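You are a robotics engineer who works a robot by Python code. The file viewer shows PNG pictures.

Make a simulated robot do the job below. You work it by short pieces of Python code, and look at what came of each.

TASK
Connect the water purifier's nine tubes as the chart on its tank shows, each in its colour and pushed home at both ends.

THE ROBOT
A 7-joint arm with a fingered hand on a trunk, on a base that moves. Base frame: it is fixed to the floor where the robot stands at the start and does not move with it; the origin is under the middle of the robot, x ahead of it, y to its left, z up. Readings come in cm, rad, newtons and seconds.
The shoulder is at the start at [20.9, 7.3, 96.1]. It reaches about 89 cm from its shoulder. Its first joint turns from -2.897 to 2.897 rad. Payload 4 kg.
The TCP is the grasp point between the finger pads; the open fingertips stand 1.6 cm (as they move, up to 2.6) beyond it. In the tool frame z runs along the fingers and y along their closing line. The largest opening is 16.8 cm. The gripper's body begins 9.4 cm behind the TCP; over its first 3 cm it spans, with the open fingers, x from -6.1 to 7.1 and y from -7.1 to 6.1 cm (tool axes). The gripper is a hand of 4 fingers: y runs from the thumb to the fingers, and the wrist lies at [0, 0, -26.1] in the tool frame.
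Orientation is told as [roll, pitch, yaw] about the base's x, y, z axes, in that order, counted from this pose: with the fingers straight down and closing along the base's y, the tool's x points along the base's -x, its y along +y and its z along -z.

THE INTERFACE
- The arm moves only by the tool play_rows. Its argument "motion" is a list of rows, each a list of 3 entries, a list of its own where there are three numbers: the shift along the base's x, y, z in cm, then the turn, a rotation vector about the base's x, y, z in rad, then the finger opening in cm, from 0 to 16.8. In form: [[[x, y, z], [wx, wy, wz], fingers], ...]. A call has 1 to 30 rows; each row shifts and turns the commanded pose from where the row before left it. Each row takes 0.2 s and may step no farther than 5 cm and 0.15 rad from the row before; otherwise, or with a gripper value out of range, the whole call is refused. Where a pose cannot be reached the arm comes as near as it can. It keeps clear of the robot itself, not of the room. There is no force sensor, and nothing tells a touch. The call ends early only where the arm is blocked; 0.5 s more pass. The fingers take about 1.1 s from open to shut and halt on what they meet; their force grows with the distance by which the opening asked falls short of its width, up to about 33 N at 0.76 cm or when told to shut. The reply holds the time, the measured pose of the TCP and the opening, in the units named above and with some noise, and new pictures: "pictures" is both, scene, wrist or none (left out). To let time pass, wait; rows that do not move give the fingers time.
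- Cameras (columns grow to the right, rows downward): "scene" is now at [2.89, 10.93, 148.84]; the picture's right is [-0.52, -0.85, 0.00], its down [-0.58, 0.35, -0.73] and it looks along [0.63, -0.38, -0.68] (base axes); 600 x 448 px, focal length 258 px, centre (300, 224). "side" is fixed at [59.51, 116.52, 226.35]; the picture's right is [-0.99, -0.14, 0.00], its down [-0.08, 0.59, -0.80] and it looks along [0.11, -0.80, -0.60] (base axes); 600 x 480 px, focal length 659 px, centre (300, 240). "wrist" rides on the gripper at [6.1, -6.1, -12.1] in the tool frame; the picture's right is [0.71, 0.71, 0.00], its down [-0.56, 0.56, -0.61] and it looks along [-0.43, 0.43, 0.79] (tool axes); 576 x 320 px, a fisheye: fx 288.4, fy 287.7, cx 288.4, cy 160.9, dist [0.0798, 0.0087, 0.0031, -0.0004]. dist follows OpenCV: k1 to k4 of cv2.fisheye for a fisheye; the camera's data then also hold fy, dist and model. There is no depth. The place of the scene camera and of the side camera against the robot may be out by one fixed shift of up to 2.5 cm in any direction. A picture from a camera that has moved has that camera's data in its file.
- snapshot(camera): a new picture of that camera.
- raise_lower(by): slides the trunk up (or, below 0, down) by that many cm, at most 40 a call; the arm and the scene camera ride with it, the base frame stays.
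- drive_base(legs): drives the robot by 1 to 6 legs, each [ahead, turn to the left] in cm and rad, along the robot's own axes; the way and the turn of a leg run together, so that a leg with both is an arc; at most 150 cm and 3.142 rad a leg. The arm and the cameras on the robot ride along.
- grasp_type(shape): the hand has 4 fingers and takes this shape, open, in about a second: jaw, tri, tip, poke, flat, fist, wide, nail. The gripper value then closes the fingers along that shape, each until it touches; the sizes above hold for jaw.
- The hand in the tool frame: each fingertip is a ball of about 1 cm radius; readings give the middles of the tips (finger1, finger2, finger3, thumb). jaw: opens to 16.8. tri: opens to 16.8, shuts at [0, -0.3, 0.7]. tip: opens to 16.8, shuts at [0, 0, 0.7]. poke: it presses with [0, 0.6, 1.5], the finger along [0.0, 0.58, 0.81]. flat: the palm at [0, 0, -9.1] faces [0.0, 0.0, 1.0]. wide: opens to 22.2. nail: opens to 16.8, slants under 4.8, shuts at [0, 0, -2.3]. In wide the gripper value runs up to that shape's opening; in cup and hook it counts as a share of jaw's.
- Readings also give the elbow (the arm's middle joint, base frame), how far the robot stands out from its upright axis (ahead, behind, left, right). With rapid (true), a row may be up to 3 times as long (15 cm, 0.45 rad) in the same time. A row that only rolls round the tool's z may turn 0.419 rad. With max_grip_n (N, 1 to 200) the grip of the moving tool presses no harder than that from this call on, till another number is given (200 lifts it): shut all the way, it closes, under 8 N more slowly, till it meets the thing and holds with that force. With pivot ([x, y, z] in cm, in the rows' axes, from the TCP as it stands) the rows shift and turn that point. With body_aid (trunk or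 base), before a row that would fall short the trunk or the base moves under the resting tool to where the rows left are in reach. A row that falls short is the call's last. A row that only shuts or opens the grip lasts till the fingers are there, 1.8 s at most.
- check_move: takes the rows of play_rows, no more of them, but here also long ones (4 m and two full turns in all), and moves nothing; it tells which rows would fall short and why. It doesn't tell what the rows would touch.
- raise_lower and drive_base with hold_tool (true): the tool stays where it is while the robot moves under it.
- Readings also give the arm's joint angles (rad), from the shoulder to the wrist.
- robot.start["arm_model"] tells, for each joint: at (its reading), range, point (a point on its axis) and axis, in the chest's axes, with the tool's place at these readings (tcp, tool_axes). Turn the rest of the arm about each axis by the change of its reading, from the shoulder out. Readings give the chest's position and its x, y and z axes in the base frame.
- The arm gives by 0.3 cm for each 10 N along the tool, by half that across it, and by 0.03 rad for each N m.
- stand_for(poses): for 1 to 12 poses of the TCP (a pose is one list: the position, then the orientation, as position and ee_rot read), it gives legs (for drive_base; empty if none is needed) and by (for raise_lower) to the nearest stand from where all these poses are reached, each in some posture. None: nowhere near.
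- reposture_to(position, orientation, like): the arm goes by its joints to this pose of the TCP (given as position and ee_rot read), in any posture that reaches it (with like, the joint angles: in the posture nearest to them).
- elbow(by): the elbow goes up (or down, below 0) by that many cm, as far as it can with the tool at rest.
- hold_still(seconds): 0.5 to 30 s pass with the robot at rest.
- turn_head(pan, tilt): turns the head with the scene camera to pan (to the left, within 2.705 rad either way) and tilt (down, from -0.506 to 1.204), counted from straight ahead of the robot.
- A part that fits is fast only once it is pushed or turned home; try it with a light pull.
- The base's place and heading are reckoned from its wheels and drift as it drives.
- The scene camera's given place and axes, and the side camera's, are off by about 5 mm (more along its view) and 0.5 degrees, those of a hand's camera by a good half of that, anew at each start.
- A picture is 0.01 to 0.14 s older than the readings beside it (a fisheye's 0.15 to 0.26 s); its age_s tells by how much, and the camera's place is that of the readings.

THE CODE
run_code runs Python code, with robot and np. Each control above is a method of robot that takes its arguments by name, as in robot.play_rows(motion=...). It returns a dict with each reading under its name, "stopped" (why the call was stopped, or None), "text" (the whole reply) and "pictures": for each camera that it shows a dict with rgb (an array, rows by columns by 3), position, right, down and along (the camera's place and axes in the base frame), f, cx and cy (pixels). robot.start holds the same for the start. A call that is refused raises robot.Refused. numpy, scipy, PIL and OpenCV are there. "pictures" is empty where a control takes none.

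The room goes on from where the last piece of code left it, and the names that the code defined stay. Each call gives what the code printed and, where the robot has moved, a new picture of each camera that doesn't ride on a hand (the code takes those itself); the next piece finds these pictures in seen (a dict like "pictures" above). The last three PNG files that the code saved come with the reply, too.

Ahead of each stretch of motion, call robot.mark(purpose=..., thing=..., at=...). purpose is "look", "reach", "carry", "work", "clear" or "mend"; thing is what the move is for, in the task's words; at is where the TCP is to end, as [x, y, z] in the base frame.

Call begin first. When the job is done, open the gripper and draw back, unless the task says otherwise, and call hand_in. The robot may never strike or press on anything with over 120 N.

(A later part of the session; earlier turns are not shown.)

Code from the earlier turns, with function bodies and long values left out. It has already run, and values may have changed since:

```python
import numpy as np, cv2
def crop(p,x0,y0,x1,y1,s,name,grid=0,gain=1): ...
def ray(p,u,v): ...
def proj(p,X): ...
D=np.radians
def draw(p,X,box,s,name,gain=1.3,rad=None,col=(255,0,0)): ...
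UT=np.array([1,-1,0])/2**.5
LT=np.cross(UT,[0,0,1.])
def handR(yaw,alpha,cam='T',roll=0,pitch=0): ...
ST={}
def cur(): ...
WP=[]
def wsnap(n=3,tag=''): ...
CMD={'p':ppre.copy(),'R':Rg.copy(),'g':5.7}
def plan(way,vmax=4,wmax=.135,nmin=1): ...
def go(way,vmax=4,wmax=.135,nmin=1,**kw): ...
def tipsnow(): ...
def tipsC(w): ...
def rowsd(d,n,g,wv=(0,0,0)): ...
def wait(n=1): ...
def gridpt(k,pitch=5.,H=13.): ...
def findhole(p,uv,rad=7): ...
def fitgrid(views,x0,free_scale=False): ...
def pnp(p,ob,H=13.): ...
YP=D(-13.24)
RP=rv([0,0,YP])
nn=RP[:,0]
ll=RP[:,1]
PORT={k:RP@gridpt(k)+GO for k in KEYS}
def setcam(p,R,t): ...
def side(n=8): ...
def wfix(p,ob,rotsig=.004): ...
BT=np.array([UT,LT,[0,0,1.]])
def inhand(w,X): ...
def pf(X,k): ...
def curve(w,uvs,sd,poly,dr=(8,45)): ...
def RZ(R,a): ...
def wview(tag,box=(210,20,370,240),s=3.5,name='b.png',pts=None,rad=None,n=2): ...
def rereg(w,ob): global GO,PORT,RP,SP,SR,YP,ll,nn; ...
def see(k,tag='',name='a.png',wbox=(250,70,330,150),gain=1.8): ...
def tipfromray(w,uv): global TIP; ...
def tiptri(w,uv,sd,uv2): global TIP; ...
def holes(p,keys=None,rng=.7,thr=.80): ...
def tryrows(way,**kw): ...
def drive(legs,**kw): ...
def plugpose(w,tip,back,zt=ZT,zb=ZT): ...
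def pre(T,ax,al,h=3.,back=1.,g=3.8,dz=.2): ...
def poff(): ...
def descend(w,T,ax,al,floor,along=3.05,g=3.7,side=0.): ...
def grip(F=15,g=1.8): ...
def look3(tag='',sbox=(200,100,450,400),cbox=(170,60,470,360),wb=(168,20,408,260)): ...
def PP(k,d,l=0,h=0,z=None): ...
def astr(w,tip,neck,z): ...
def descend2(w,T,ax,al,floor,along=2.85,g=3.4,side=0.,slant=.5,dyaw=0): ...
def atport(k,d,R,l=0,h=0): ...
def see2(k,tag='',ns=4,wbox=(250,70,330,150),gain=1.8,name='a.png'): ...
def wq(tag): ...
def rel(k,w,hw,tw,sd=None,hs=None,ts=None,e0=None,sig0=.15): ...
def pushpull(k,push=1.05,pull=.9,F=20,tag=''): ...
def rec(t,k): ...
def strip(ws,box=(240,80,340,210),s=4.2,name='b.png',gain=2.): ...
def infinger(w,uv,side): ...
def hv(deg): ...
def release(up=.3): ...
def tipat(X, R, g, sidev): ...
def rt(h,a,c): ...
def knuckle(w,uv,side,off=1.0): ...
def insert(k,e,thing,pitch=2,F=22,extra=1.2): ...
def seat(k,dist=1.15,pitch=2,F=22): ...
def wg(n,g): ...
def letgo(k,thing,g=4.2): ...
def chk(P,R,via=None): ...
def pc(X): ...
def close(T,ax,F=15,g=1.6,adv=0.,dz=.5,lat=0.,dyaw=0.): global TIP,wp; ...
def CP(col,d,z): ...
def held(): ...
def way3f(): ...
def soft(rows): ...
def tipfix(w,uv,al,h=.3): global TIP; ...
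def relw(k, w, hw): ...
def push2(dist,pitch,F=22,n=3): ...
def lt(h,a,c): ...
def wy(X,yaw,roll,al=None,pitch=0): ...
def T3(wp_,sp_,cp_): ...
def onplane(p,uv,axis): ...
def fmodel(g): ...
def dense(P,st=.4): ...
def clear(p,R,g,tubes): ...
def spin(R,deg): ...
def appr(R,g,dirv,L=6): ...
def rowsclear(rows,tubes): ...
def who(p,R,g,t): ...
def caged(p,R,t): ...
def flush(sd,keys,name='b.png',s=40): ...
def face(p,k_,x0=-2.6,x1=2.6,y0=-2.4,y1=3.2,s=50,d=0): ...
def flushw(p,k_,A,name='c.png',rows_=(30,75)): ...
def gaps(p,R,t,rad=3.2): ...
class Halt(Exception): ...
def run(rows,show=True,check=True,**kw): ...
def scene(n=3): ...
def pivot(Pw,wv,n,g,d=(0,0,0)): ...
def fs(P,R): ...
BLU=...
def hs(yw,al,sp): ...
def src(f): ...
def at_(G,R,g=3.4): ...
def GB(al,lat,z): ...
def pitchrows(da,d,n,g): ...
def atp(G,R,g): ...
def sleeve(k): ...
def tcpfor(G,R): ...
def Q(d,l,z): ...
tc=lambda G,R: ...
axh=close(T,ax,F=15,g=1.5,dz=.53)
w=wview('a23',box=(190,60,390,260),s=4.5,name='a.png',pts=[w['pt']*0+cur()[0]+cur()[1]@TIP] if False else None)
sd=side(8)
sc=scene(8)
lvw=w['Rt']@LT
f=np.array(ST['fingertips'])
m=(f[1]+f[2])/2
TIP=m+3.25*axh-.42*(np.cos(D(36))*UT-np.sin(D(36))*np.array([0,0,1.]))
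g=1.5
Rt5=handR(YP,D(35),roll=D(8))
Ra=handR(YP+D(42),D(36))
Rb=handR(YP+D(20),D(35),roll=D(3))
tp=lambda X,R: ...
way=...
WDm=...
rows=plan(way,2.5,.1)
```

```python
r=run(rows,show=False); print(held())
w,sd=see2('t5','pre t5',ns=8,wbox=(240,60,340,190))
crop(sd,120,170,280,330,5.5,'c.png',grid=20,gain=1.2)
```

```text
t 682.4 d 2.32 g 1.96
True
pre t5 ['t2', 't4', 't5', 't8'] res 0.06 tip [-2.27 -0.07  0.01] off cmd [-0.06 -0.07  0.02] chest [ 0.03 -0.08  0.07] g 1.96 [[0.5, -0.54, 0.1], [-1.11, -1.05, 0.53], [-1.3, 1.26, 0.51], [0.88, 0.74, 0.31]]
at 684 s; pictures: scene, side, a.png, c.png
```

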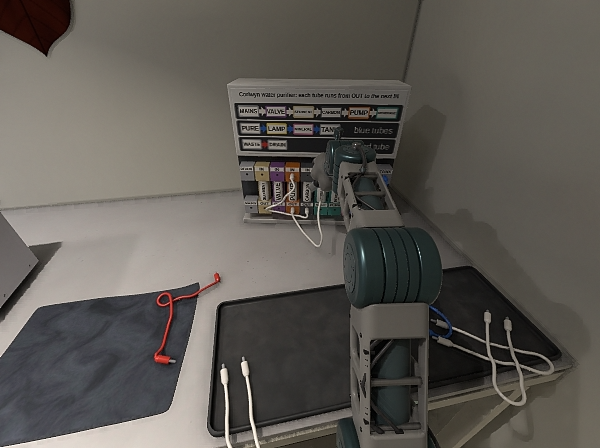

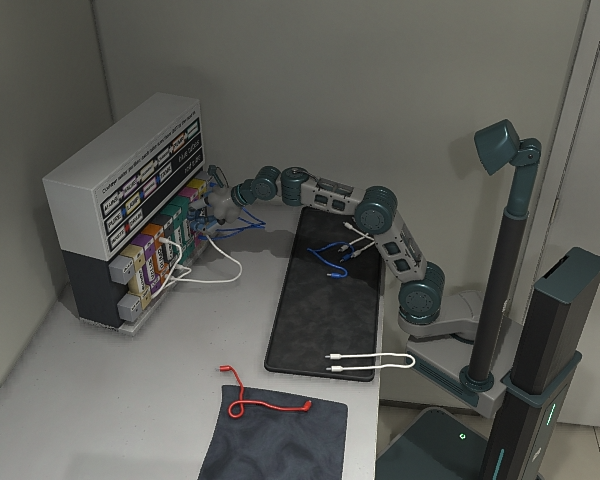

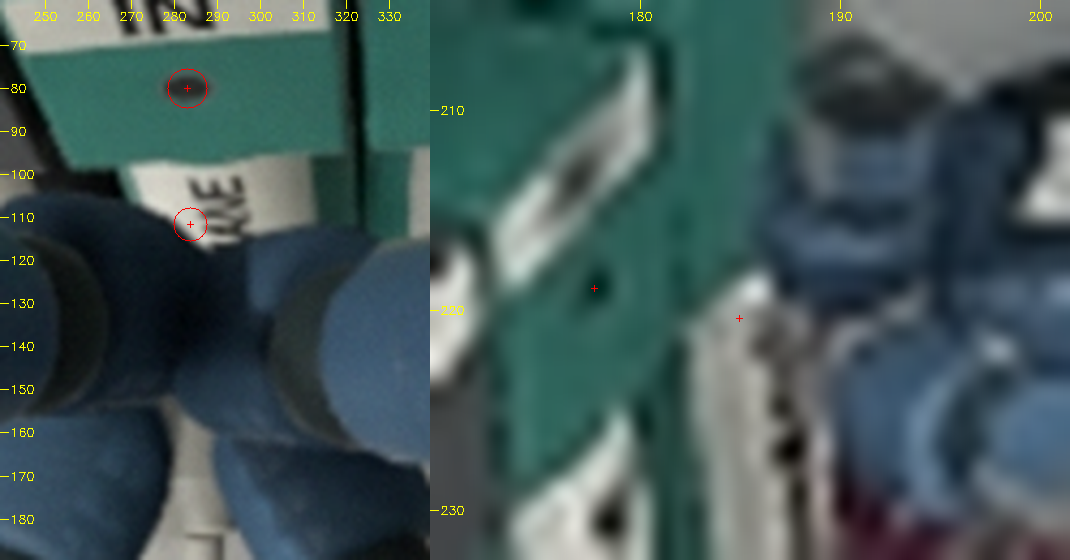

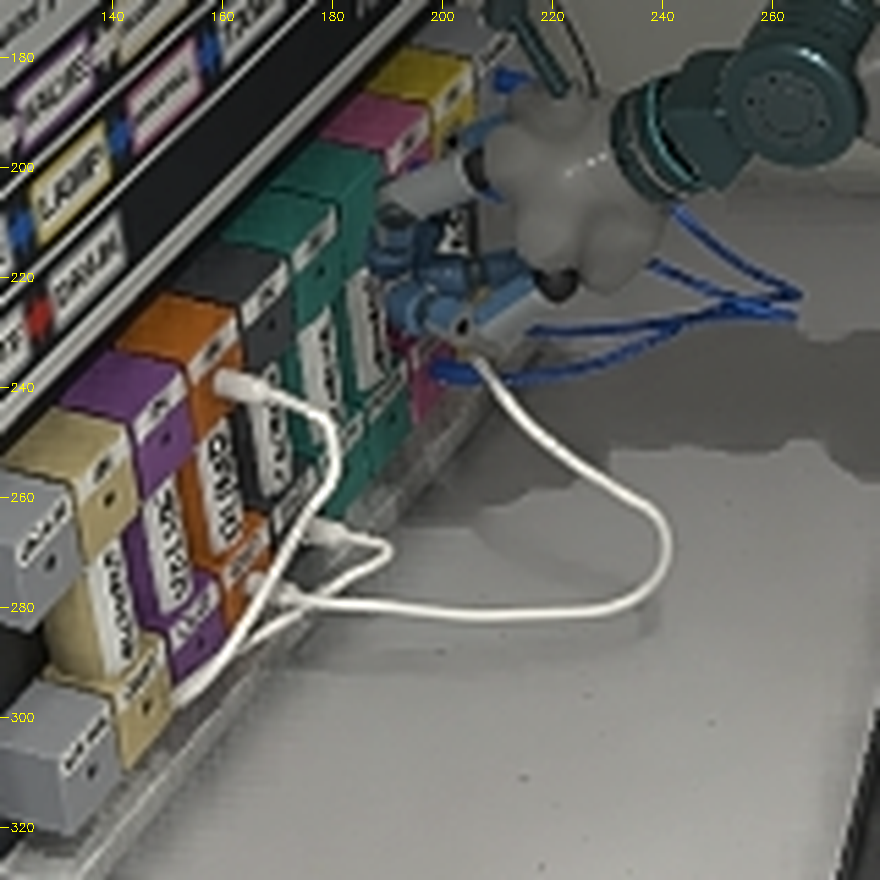

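```python
sd=side(24); crop(sd,174,208,200,234,34,'a.png',grid=2,gain=1.15)
w2=wsnap(6,'b1'); crop(w2,250,100,330,230,7,'b.png',grid=10,gain=1.4)
print(proj(sd,tipsC(w)))
sc=scene(10); u=proj(sc,PORT['t5']); print(u); crop(sc,int(u[0])-25,int(u[1])-20,int(u[0])+25,int(u[1])+30,16,'c.png',grid=5,gain=1.3)
```

```text
[[194.39 214.78]
 [197.25 219.42]
 [193.69 223.45]
 [190.88 215.79]]
[322.23 175.43]
at 684 s; pictures: a.png, b.png, c.png
```

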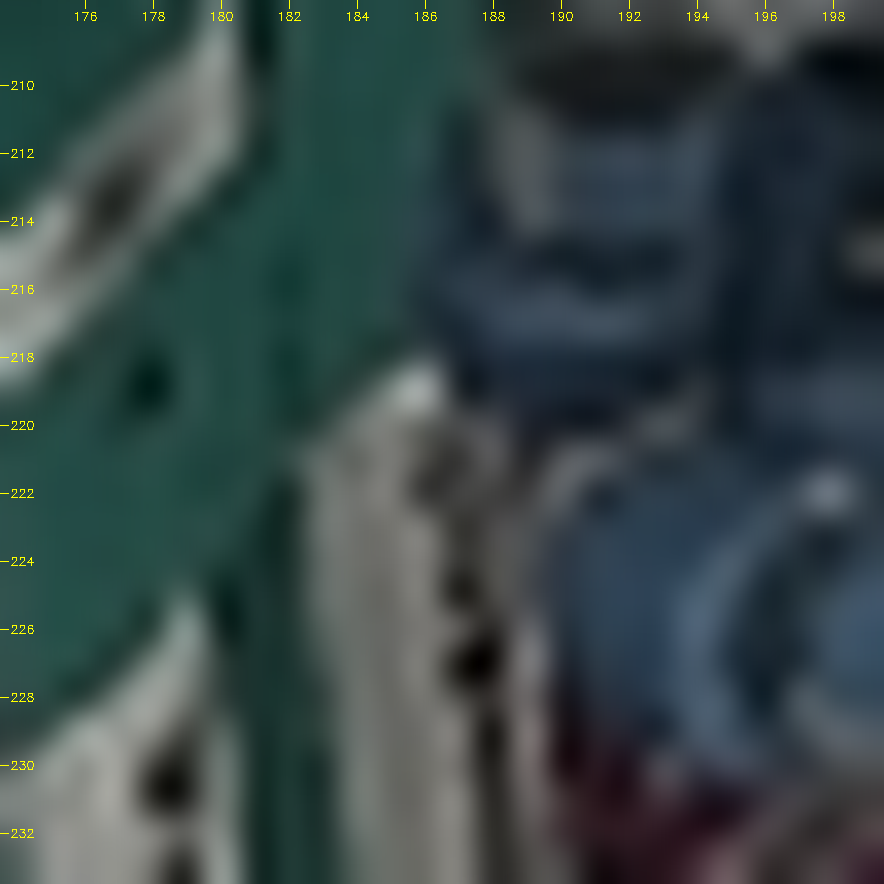

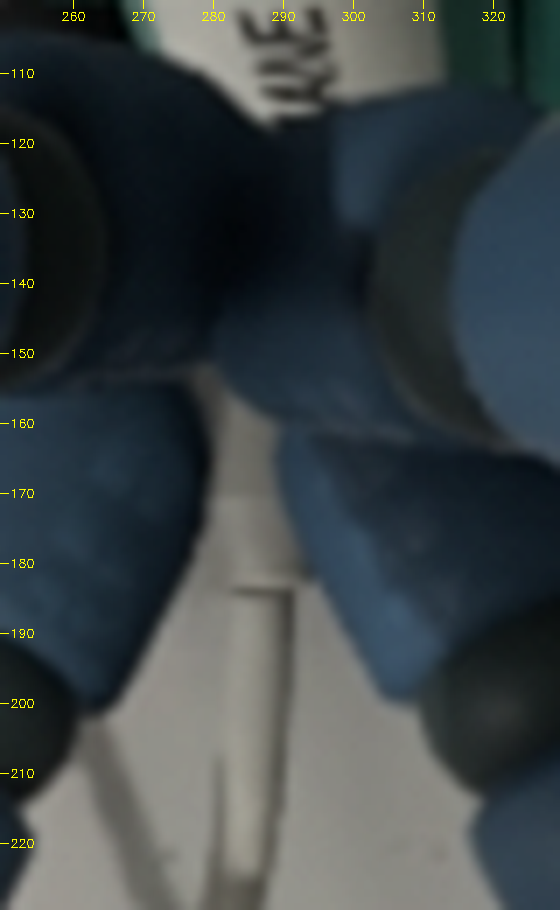

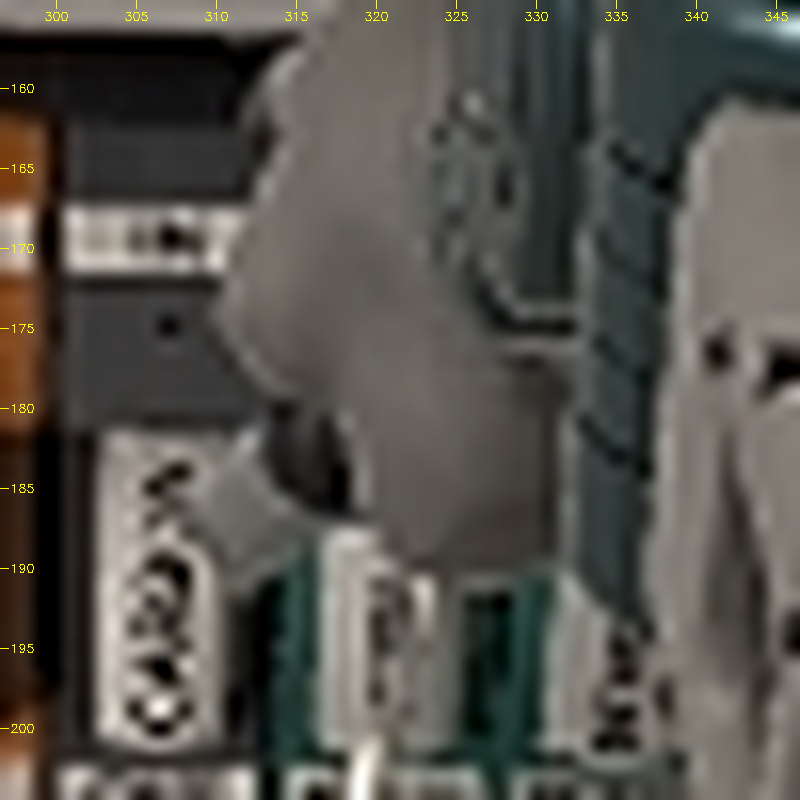

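```python
r=run(rowsd(1.35*nn,3,1.5),show=False); held()
w,sd=see2('t5','pre t5 b',ns=20,wbox=(240,60,340,190))
crop(sd,172,208,198,234,34,'b.png',grid=2,gain=1.15)
```

```text
t 685.0 d 2.31 g 1.95
pre t5 b ['t2', 't5', 't8'] res 0.02 tip [-0.92 -0.04  0.03] off cmd [-0.06 -0.04  0.04] chest [ 0.04 -0.07  0.07] g 1.95 [[0.5, -0.54, 0.1], [-1.06, -1.03, 0.41], [-1.3, 1.26, 0.51], [0.88, 0.74, 0.31]]
at 685 s; pictures: scene, side, a.png, b.png
```

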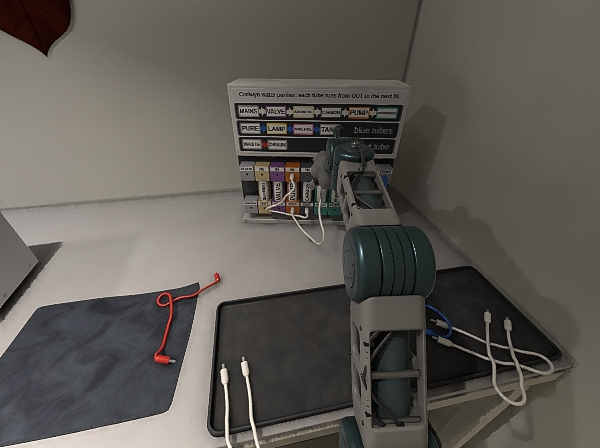

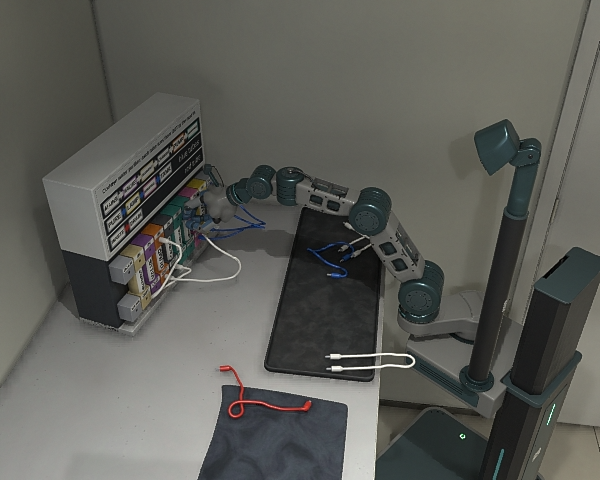

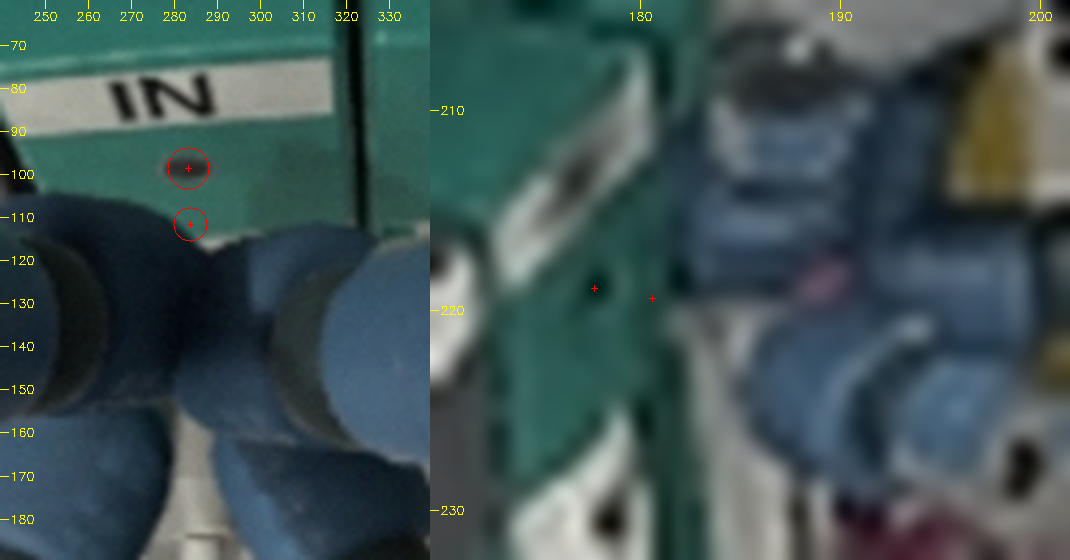

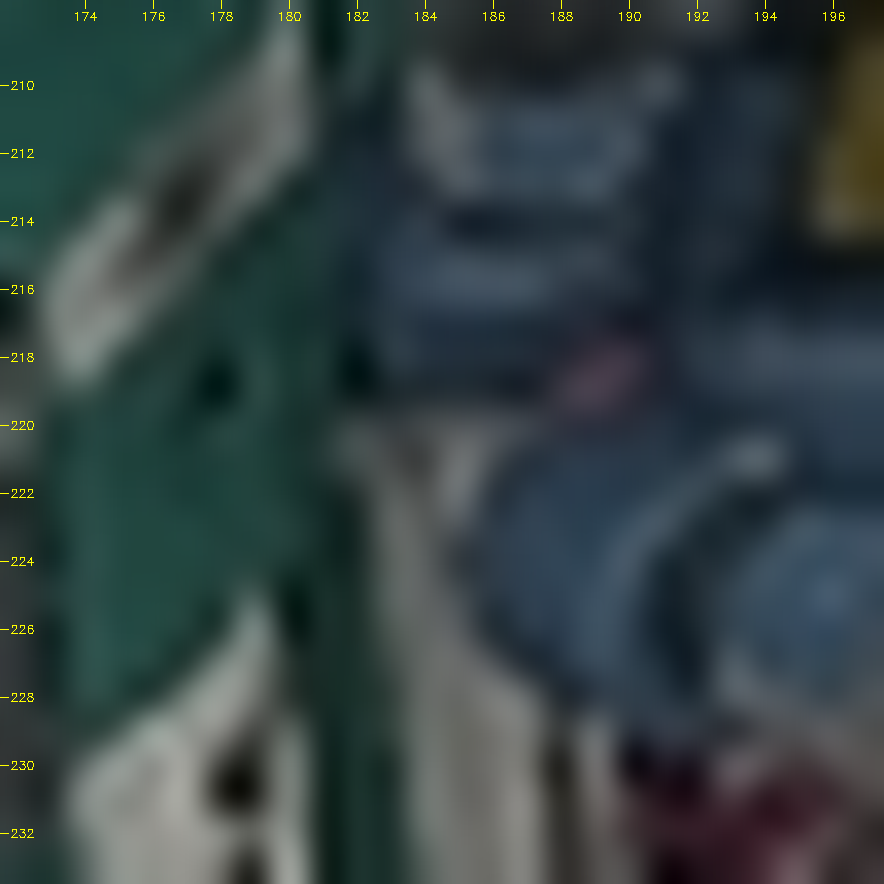

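```python
w2=wsnap(10,'b2'); crop(w2,265,140,310,200,15,'a.png',grid=5,gain=1.5)
P=PORT['t5']
for nm,v in (('back',-nn),('left',ll),('up',np.array([0,0,1.]))): print(nm,(proj(sd,P+v)-proj(sd,P)).round(2),(proj(w,P+v*.5)-proj(w,P)).round(2)*2)
print(proj(w,P),proj(sd,P),proj(w,tipsC(w)))
for tw in [(284,118),(286,120),(288,118)]:
    rel('t5',w,proj(w,P),tw,sd,(177.8,218.8),(181.2,220.5))
```

```text
back [3.14 0.73] [-0.14 14.3 ]
left [-1.77  1.91] [-15.98   1.08]
up [-0.39 -2.93] [-2.5  -8.04]
[283.18  98.68] [177.71 218.91] [[297.93 139.85]
 [306.06 160.44]
 [264.58 162.72]
 [272.47 131.26]]
rel [-1.14 -0.   -0.35] [-0.1 -0.3  0.8  0.4]
rel [-1.21 -0.11 -0.47] [-0.2 -0.8  1.9  0.9]
rel [-1.05 -0.22 -0.55] [-0.1 -0.5  1.3  0.6]
at 685 s; pictures: a.png
```

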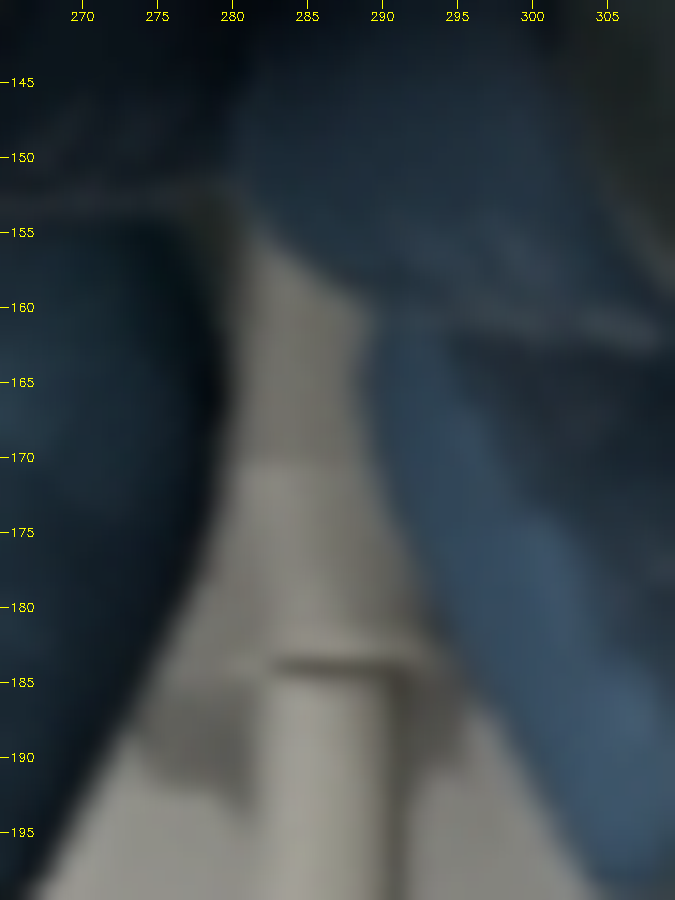

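```python
X=PORT['t5']+RP@np.array([-1.12,0,-.37]); TIP=w['Rt'].T@(X-w['pt']); print(BT@TIP)
Pw=CMD['p']+CMD['R']@TIP
r=run(pivot(Pw,-ll*D(5),3,1.5,d=.68*nn+[0,0,.37]),show=False); held()
w,sd=see2('t5','pre t5 c',ns=20,wbox=(240,60,340,190))
crop(sd,172,208,198,234,34,'b.png',grid=2,gain=1.15)
```

```text
[-0.09  0.21  3.46]
t 686.3 d 2.38 g 1.95
pre t5 c ['t2', 't8'] res 0.0 tip [-0.37  0.   -0.01] off cmd [ 0.01 -0.06  0.02] chest [ 0.05 -0.08  0.07] g 1.95 [[0.5, -0.54, 0.1], [-1.06, -1.03, 0.41], [-1.22, 1.34, 0.5], [0.88, 0.74, 0.31]]
at 687 s; pictures: scene, side, a.png, b.png
```

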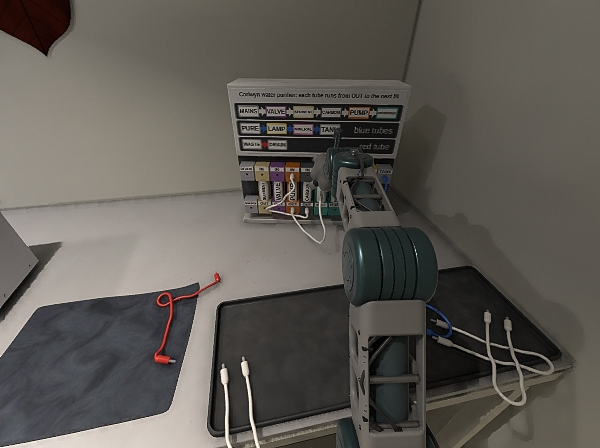

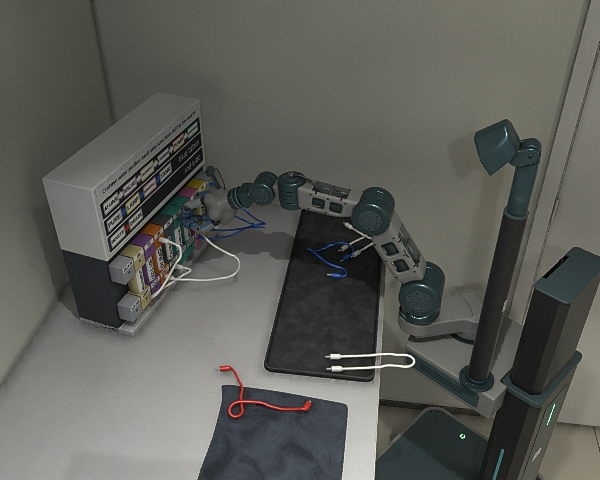

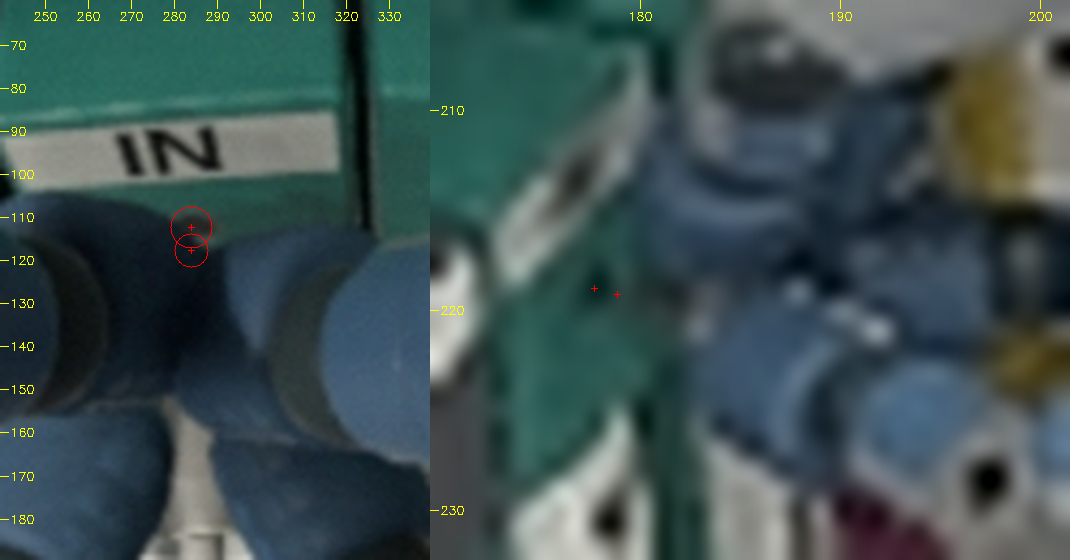

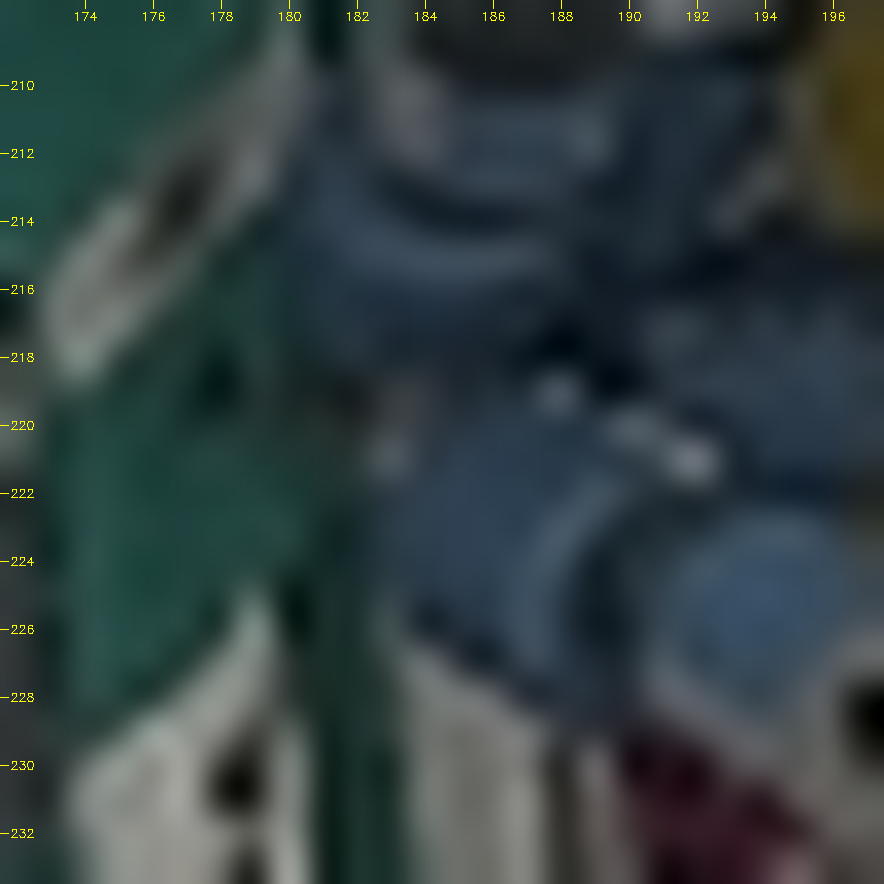

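```python
robot.mark(purpose='work',thing='white tube, plug into MEMBRANE IN',at=list(CMD['p']+nn*1.05))
r=run(rowsd(1.05*nn,4,1.5)+wait(1),show=False,check=False); w1=rec('in','t5'); held()
w,sd=see2('t5','in t5',ns=12,wbox=(240,80,340,200))
crop(sd,170,208,196,234,34,'b.png',grid=2,gain=1.15)
```

```text
in tip [ 0.68 -0.12 -0.04] off [ 0.01 -0.17 -0.  ] chest [ 0.04 -0.07  0.07] g 1.73 [[0.7, -0.62, 0.15], [-0.81, -0.77, 0.3], [-0.67, 0.66, 0.16], [0.88, 0.74, 0.31]]
t 688.2 d 1.44 g 1.73
in t5 ['t8'] res -1 tip [ 0.67 -0.11 -0.04] off cmd [ 0.01 -0.16 -0.  ] chest [ 0.04 -0.07  0.07] g 1.73 [[0.7, -0.62, 0.15], [-0.81, -0.77, 0.3], [-0.67, 0.66, 0.16], [0.88, 0.74, 0.31]]
at 689 s; pictures: scene, side, a.png, b.png
```

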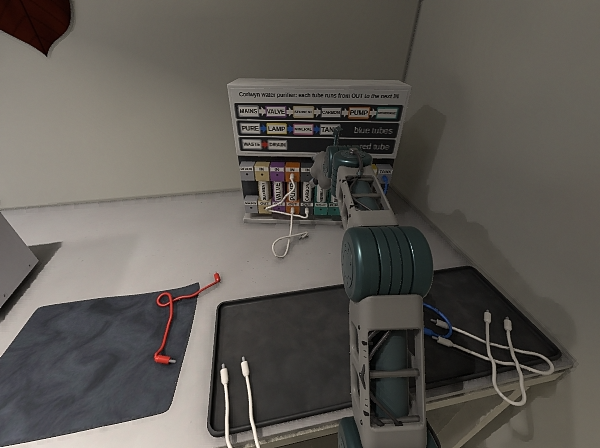

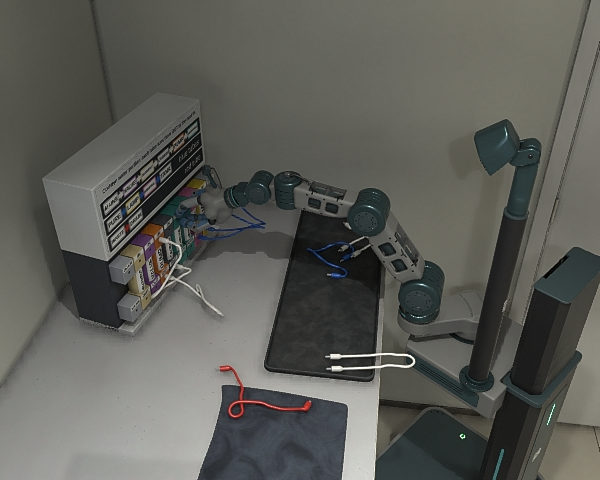

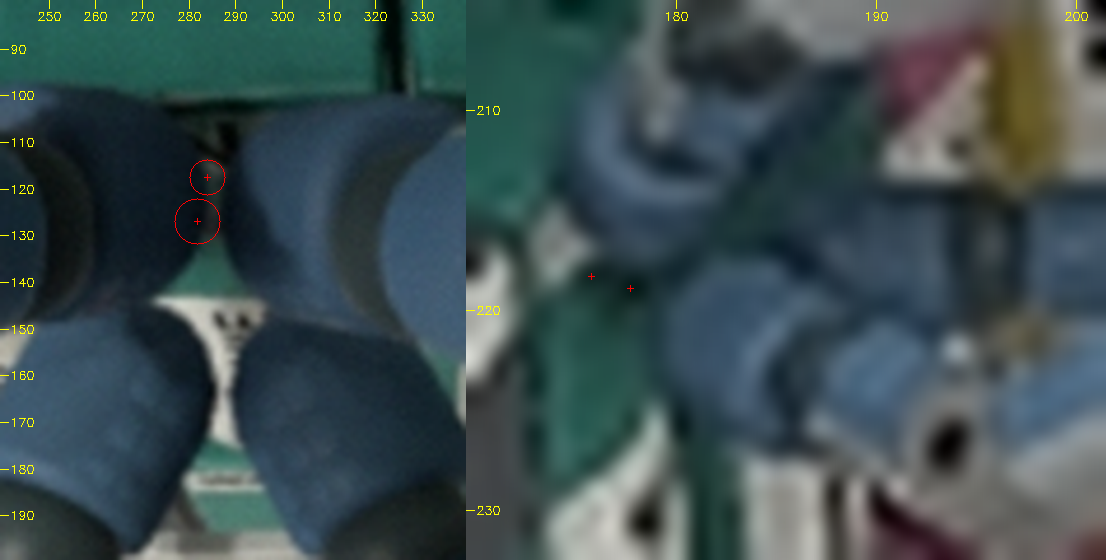

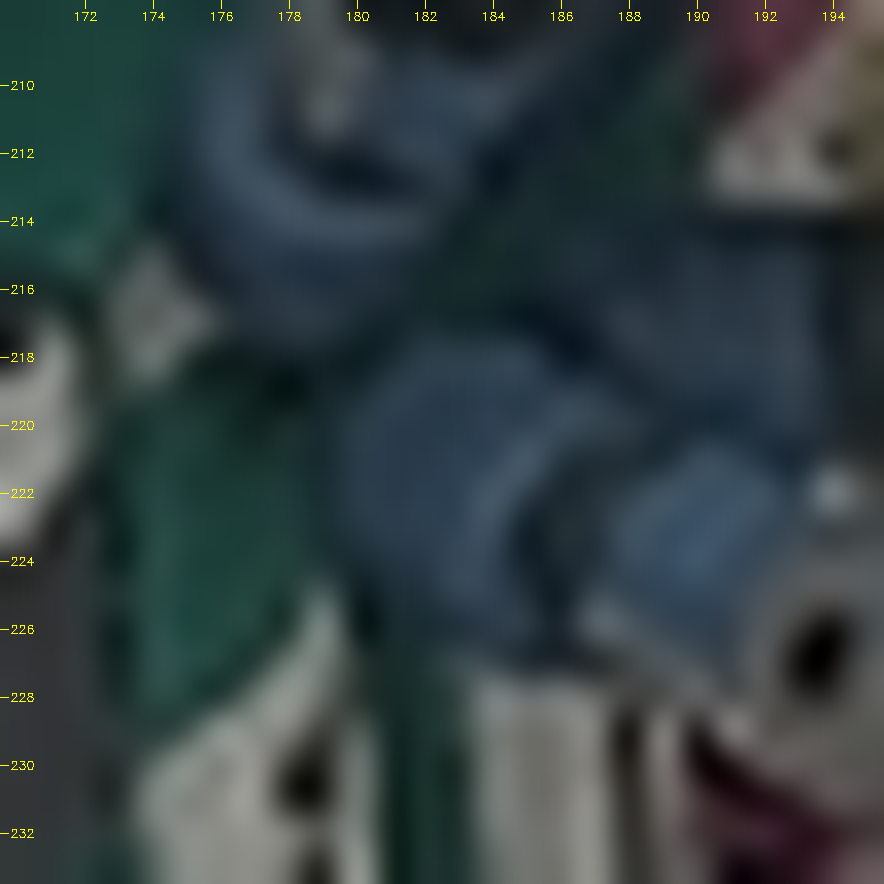

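```python
for x in WP:
    if x.get('tag')=='pinched':
        f=np.array(x['st']['fingertips']); m=x['pt']+x['Rt']@((f[1]+f[2])/2); al=np.degrees(np.arcsin(-x['Rt'][2,2]))
        print(round(x['st']['t']),'d',np.linalg.norm(f[1]-f[2]).round(2),'g',x['st']['gripper_width'],'z',m[2].round(2),'x',m[0].round(0),'al',round(al),(f@BT.T).round(1).tolist())
sd=side(10); crop(sd,140,220,280,340,7,'a.png',grid=10,gain=1.2)
sc=scene(10); crop(sc,245,190,335,270,10,'b.png',grid=10,gain=1.2)
```

```text
116 d 2.48 g 2.4 z 100.11 x 107.0 al 35 [[0.6, -0.5, -0.0], [-1.4, -1.2, 0.5], [-1.3, 1.2, 0.6], [0.8, 0.8, 0.2]]
225 d 2.42 g 1.44 z 100.61 x 68.0 al 41 [[0.5, -0.5, 0.3], [-1.2, -1.2, 0.7], [-1.3, 1.2, 0.6], [0.7, 0.8, 0.4]]
250 d 2.86 g 3.03 z 100.02 x 105.0 al 42 [[1.1, -1.0, 0.2], [-1.4, -1.4, 0.4], [-1.4, 1.4, 0.4], [1.3, 1.4, 0.2]]
265 d 2.44 g 2.76 z 100.09 x 106.0 al 41 [[0.3, -0.4, -0.3], [-1.2, -1.2, 0.5], [-1.3, 1.2, 0.3], [0.8, 0.8, 0.0]]
298 d 2.67 g 3.07 z 100.04 x 104.0 al 38 [[0.8, -0.7, -0.0], [-1.3, -1.4, 0.4], [-1.3, 1.3, 0.4], [1.1, 1.1, 0.2]]
326 d 2.63 g 2.71 z 99.96 x 104.0 al 35 [[0.4, -0.5, -0.1], [-1.3, -1.3, 0.4], [-1.2, 1.3, 0.4], [0.9, 1.0, 0.2]]
344 d 2.57 g 2.84 z 100.05 x 105.0 al 35 [[0.6, -0.6, -0.1], [-1.2, -1.3, 0.4], [-1.3, 1.3, 0.4], [0.9, 0.9, 0.1]]
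366 d 2.61 g 2.79 z 100.64 x 71.0 al 39 [[1.1, -1.1, 0.3], [-1.3, -1.3, 0.4], [-1.2, 1.3, 0.4], [1.3, 1.2, 0.4]]
376 d 2.55 g 3.09 z 100.48 x 74.0 al 37 [[0.6, -0.5, -0.2], [-1.3, -1.3, 0.4], [-1.2, 1.2, 0.3], [0.9, 1.0, 0.1]]
386 d 2.57 g 2.93 z 100.07 x 108.0 al 40 [[0.6, -0.6, -0.1], [-1.2, -1.3, 0.4], [-1.2, 1.3, 0.4], [0.9, 1.0, 0.1]]
400 d 2.55 g 2.96 z 100.09 x 107.0 al 40 [[0.5, -0.5, -0.2], [-1.3, -1.2, 0.4], [-1.4, 1.3, 0.3], [0.9, 0.9, 0.1]]
429 d 2.48 g 2.69 z 100.05 x 107.0 al 35 [[0.5, -0.5, -0.1], [-1.3, -1.3, 0.4], [-1.2, 1.2, 0.4], [1.0, 0.9, 0.2]]
508 d 2.09 g 1.51 z 100.65 x 66.0 al 52 [[0.6, -0.5, 0.3], [-1.0, -1.0, 0.5], [-1.1, 1.1, 0.5], [0.7, 0.7, 0.3]]
511 d 2.39 g 1.57 z 100.58 x 66.0 al 41 [[0.5, -0.6, 0.3], [-1.2, -1.2, 0.6], [-1.1, 1.2, 0.6], [0.8, 0.8, 0.3]]
569 d 2.33 g 1.5 z 100.51 x 93.0 al 36 [[0.8, -0.8, 0.5], [-1.1, -1.2, 0.6], [-1.2, 1.2, 0.6], [1.0, 1.0, 0.5]]
579 d 2.47 g 2.48 z 100.18 x 93.0 al 36 [[0.6, -0.6, -0.1], [-1.2, -1.2, 0.4], [-1.3, 1.2, 0.3], [0.8, 0.9, 0.2]]
677 d 2.38 g 2.55 z 100.14 x 108.0 al 36 [[0.5, -0.5, 0.0], [-1.2, -1.2, 0.4], [-1.2, 1.2, 0.4], [0.9, 0.8, 0.2]]
at 689 s; pictures: a.png, b.png
```

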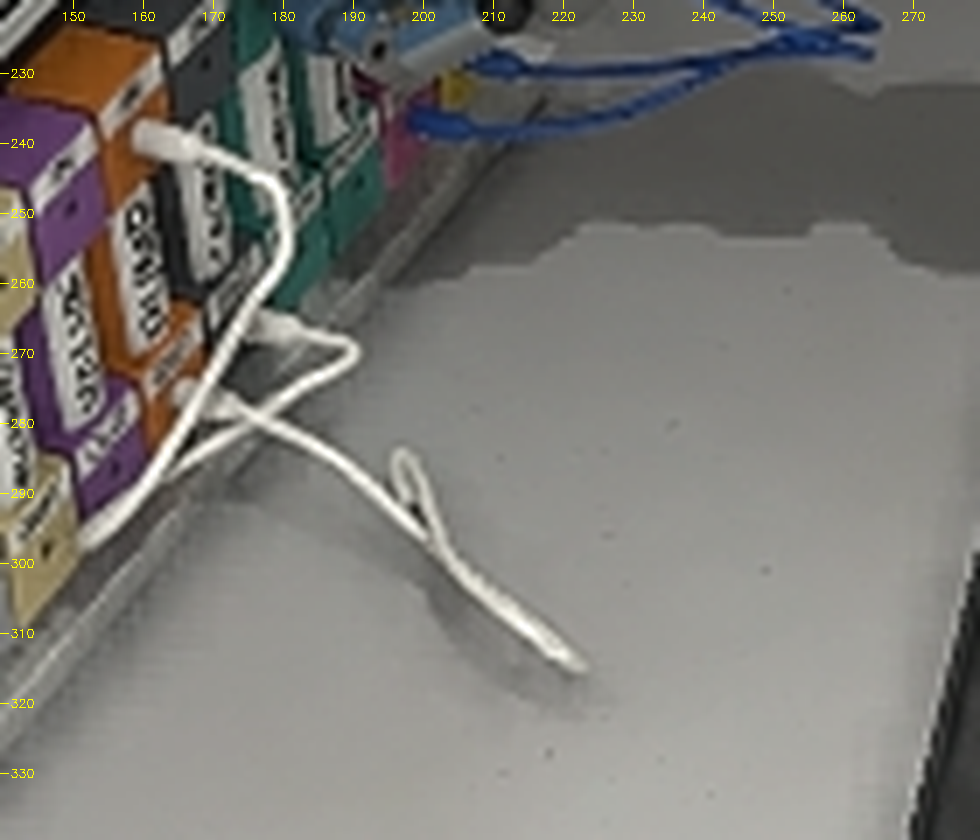

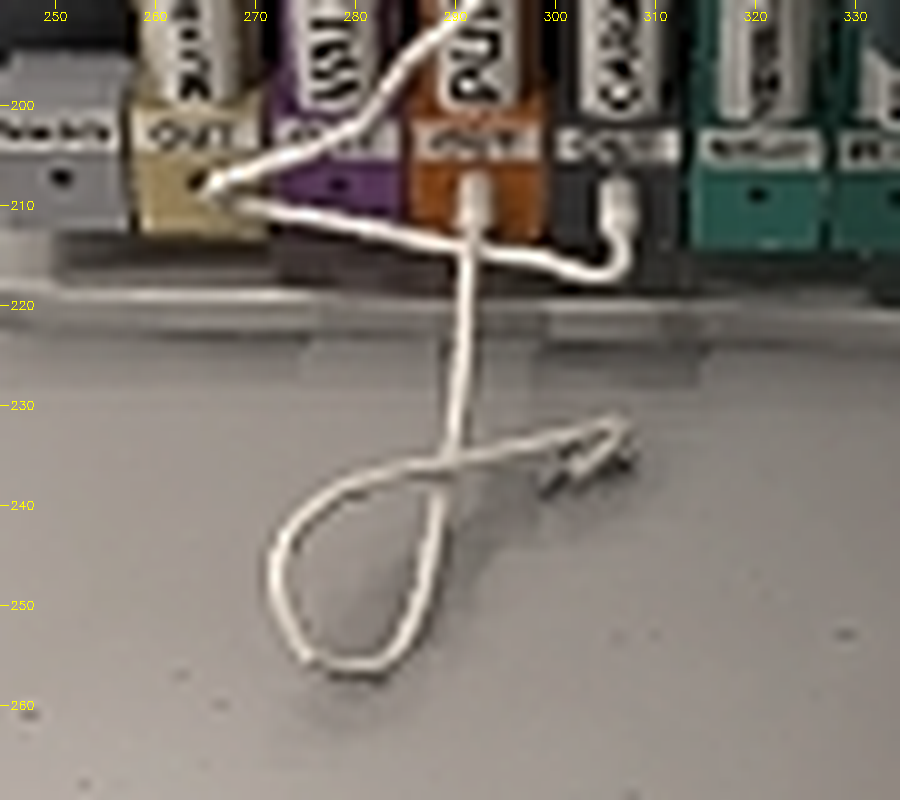

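```python
Rv=handR(YP-D(12),D(42)); Rm=handR(YP-D(3),D(34),roll=D(4))
way=[(at_(Q(8,-8.5,118),Rm,2.5),Rm,2.5),(at_(Q(13,-1,114),Rv,3.4),Rv,3.4),(at_(Q(14.5,3.5,108),Rv,3.4),Rv,3.4)]
robot.mark(purpose='mend',thing='white tube, loose leg',at=way[-1][0].tolist())
r=go(way,3,.1,show=False,max_grip_n=20)
w=wview('b3',box=(110,0,470,320),s=2.6,name='a.png')
sd=side(10); crop(sd,140,220,280,340,7,'b.png',grid=10,gain=1.2)
```

```text
at 691 s; pictures: scene, side, a.png, b.png
```

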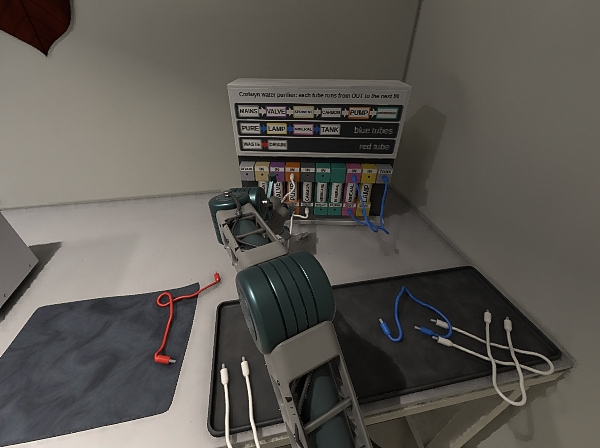

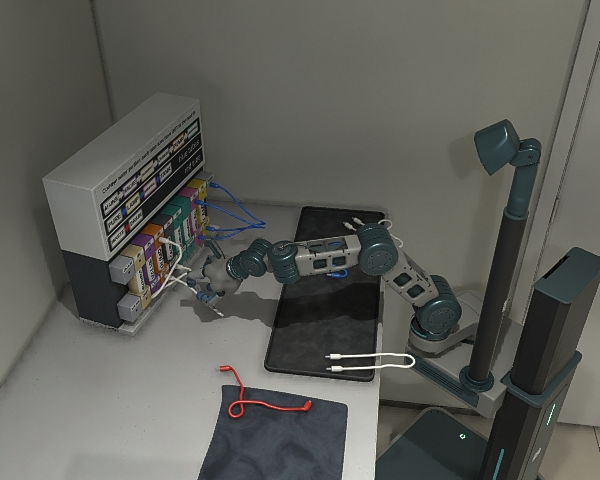

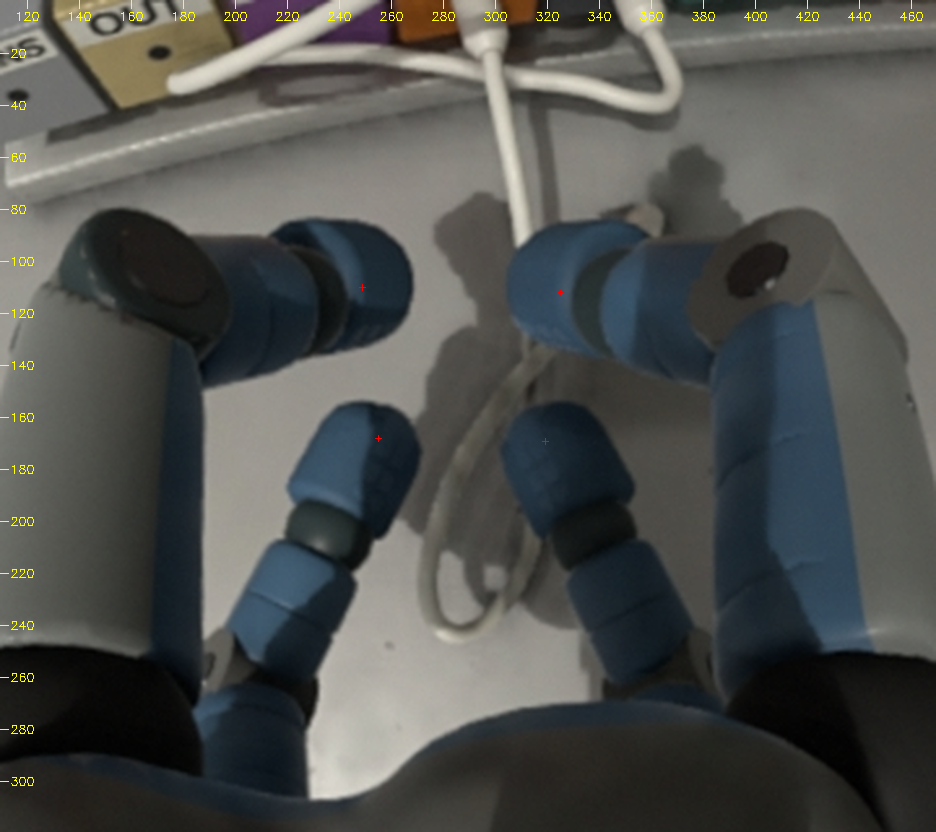

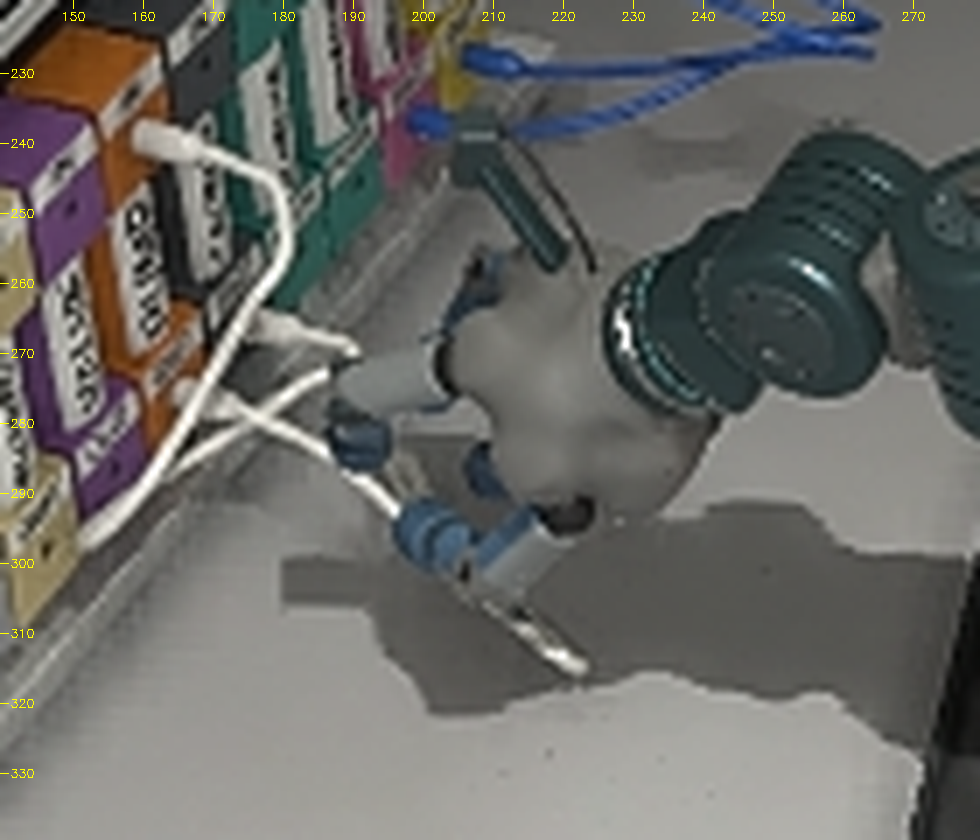

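```python
polyS=[(197,284),(200,289),(202,298),(206,302.5),(212,307.5),(218,311.5),(223,315)]
polyC=[(307,232),(298,234),(289,235.7),(280,237.5),(274.5,241),(272,247),(273,252),(276,255.5),(281,256.3),(285,253.5),(287.5,246),(289,238)]
uvW=[(358,84),(318,136),(303,151),(287,172),(278,195),(273,220),(275,237),(284,244),(298,237),(310,222),(318,205)]
A=curve(w,uvW,sd,polyS,dr=(15,30)); B=curve(w,uvW,sc,polyC,dr=(15,30))
for a,b_ in zip(A,B): print(pf(a,'b3').round(1),a[2].round(1),'|',pf(b_,'b3').round(1),b_[2].round(1))
print([pf(x,'b3').round(1) for x in curve(w,[(300,30),(305,60),(310,90),(313,145)],sd,[(173,278),(187,285),(200,296),(206,302.5)],dr=(12,30))])
```

```text
[-7.3 -4.7 -4.8] 101.2 | [-7.1 -4.8 -5.2] 100.8
[-11.2  -0.   -4.9] 101.1 | [-11.6   0.2  -3.3] 102.8
[-12.5   1.6  -3.5] 102.5 | [-11.5   1.1  -8.4] 97.6
[-14.    3.2  -2.5] 103.6 | [-12.8   3.  -11.3] 94.8
[-15.5   4.2  -2.2] 103.8 | [-15.5   4.2  -2.1] 103.9
[-17.2   4.9  -2.4] 103.7 | [-17.3   5.1  -5.7] 100.4
[-18.4   5.   -2.8] 103.2 | [-18.5   5.   -3.1] 103.0
[-19.2   4.5  -3.9] 102.1 | [-18.8   4.4  -0.5] 105.5
[-19.    3.4  -5.5] 100.6 | [-19.    3.4  -5.5] 100.5
[-18.1   2.1  -6.7] 99.3 | [-18.1   2.1  -6.2] 99.9
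[-16.8   1.   -7.5] 98.5 | [-16.8   1.2  -5.8] 100.2
[array([-3.8,  0. , -0.4]), array([-6.2,  0.2, -1. ]), array([-8.2,  0.2, -2.1]), array([-11.9,   0.6,  -4.7])]
at 691 s; pictures: none, as the robot has not moved
```

```python
g=3.4; Rg=handR(YP-D(23),D(42))
Gt=Q(13.3,2.4,103.35)
way=[(at_(Q(13.6,2.7,105.3),Rg,g),Rg,g),(at_(Gt,Rg,g),Rg,g)]
robot.mark(purpose='mend',thing='white tube, loose leg',at=way[-1][0].tolist())
r=go(way,1.5,.08,show=False)
w=wview('b4',box=(150,40,430,300),s=3.3,name='a.png'); print([pf(x,'b3').round(2) for x in tipsC(w)])
sd=side(10); crop(sd,160,260,250,335,10,'b.png',grid=10,gain=1.2)
```

```text
[array([-11.79,  -0.65,   0.08]), array([-14.04,   0.35,  -2.72]), array([-12.55,   3.71,  -2.66]), array([-10.2 ,   2.78,   0.07])]
at 692 s; pictures: scene, side, a.png, b.png
```

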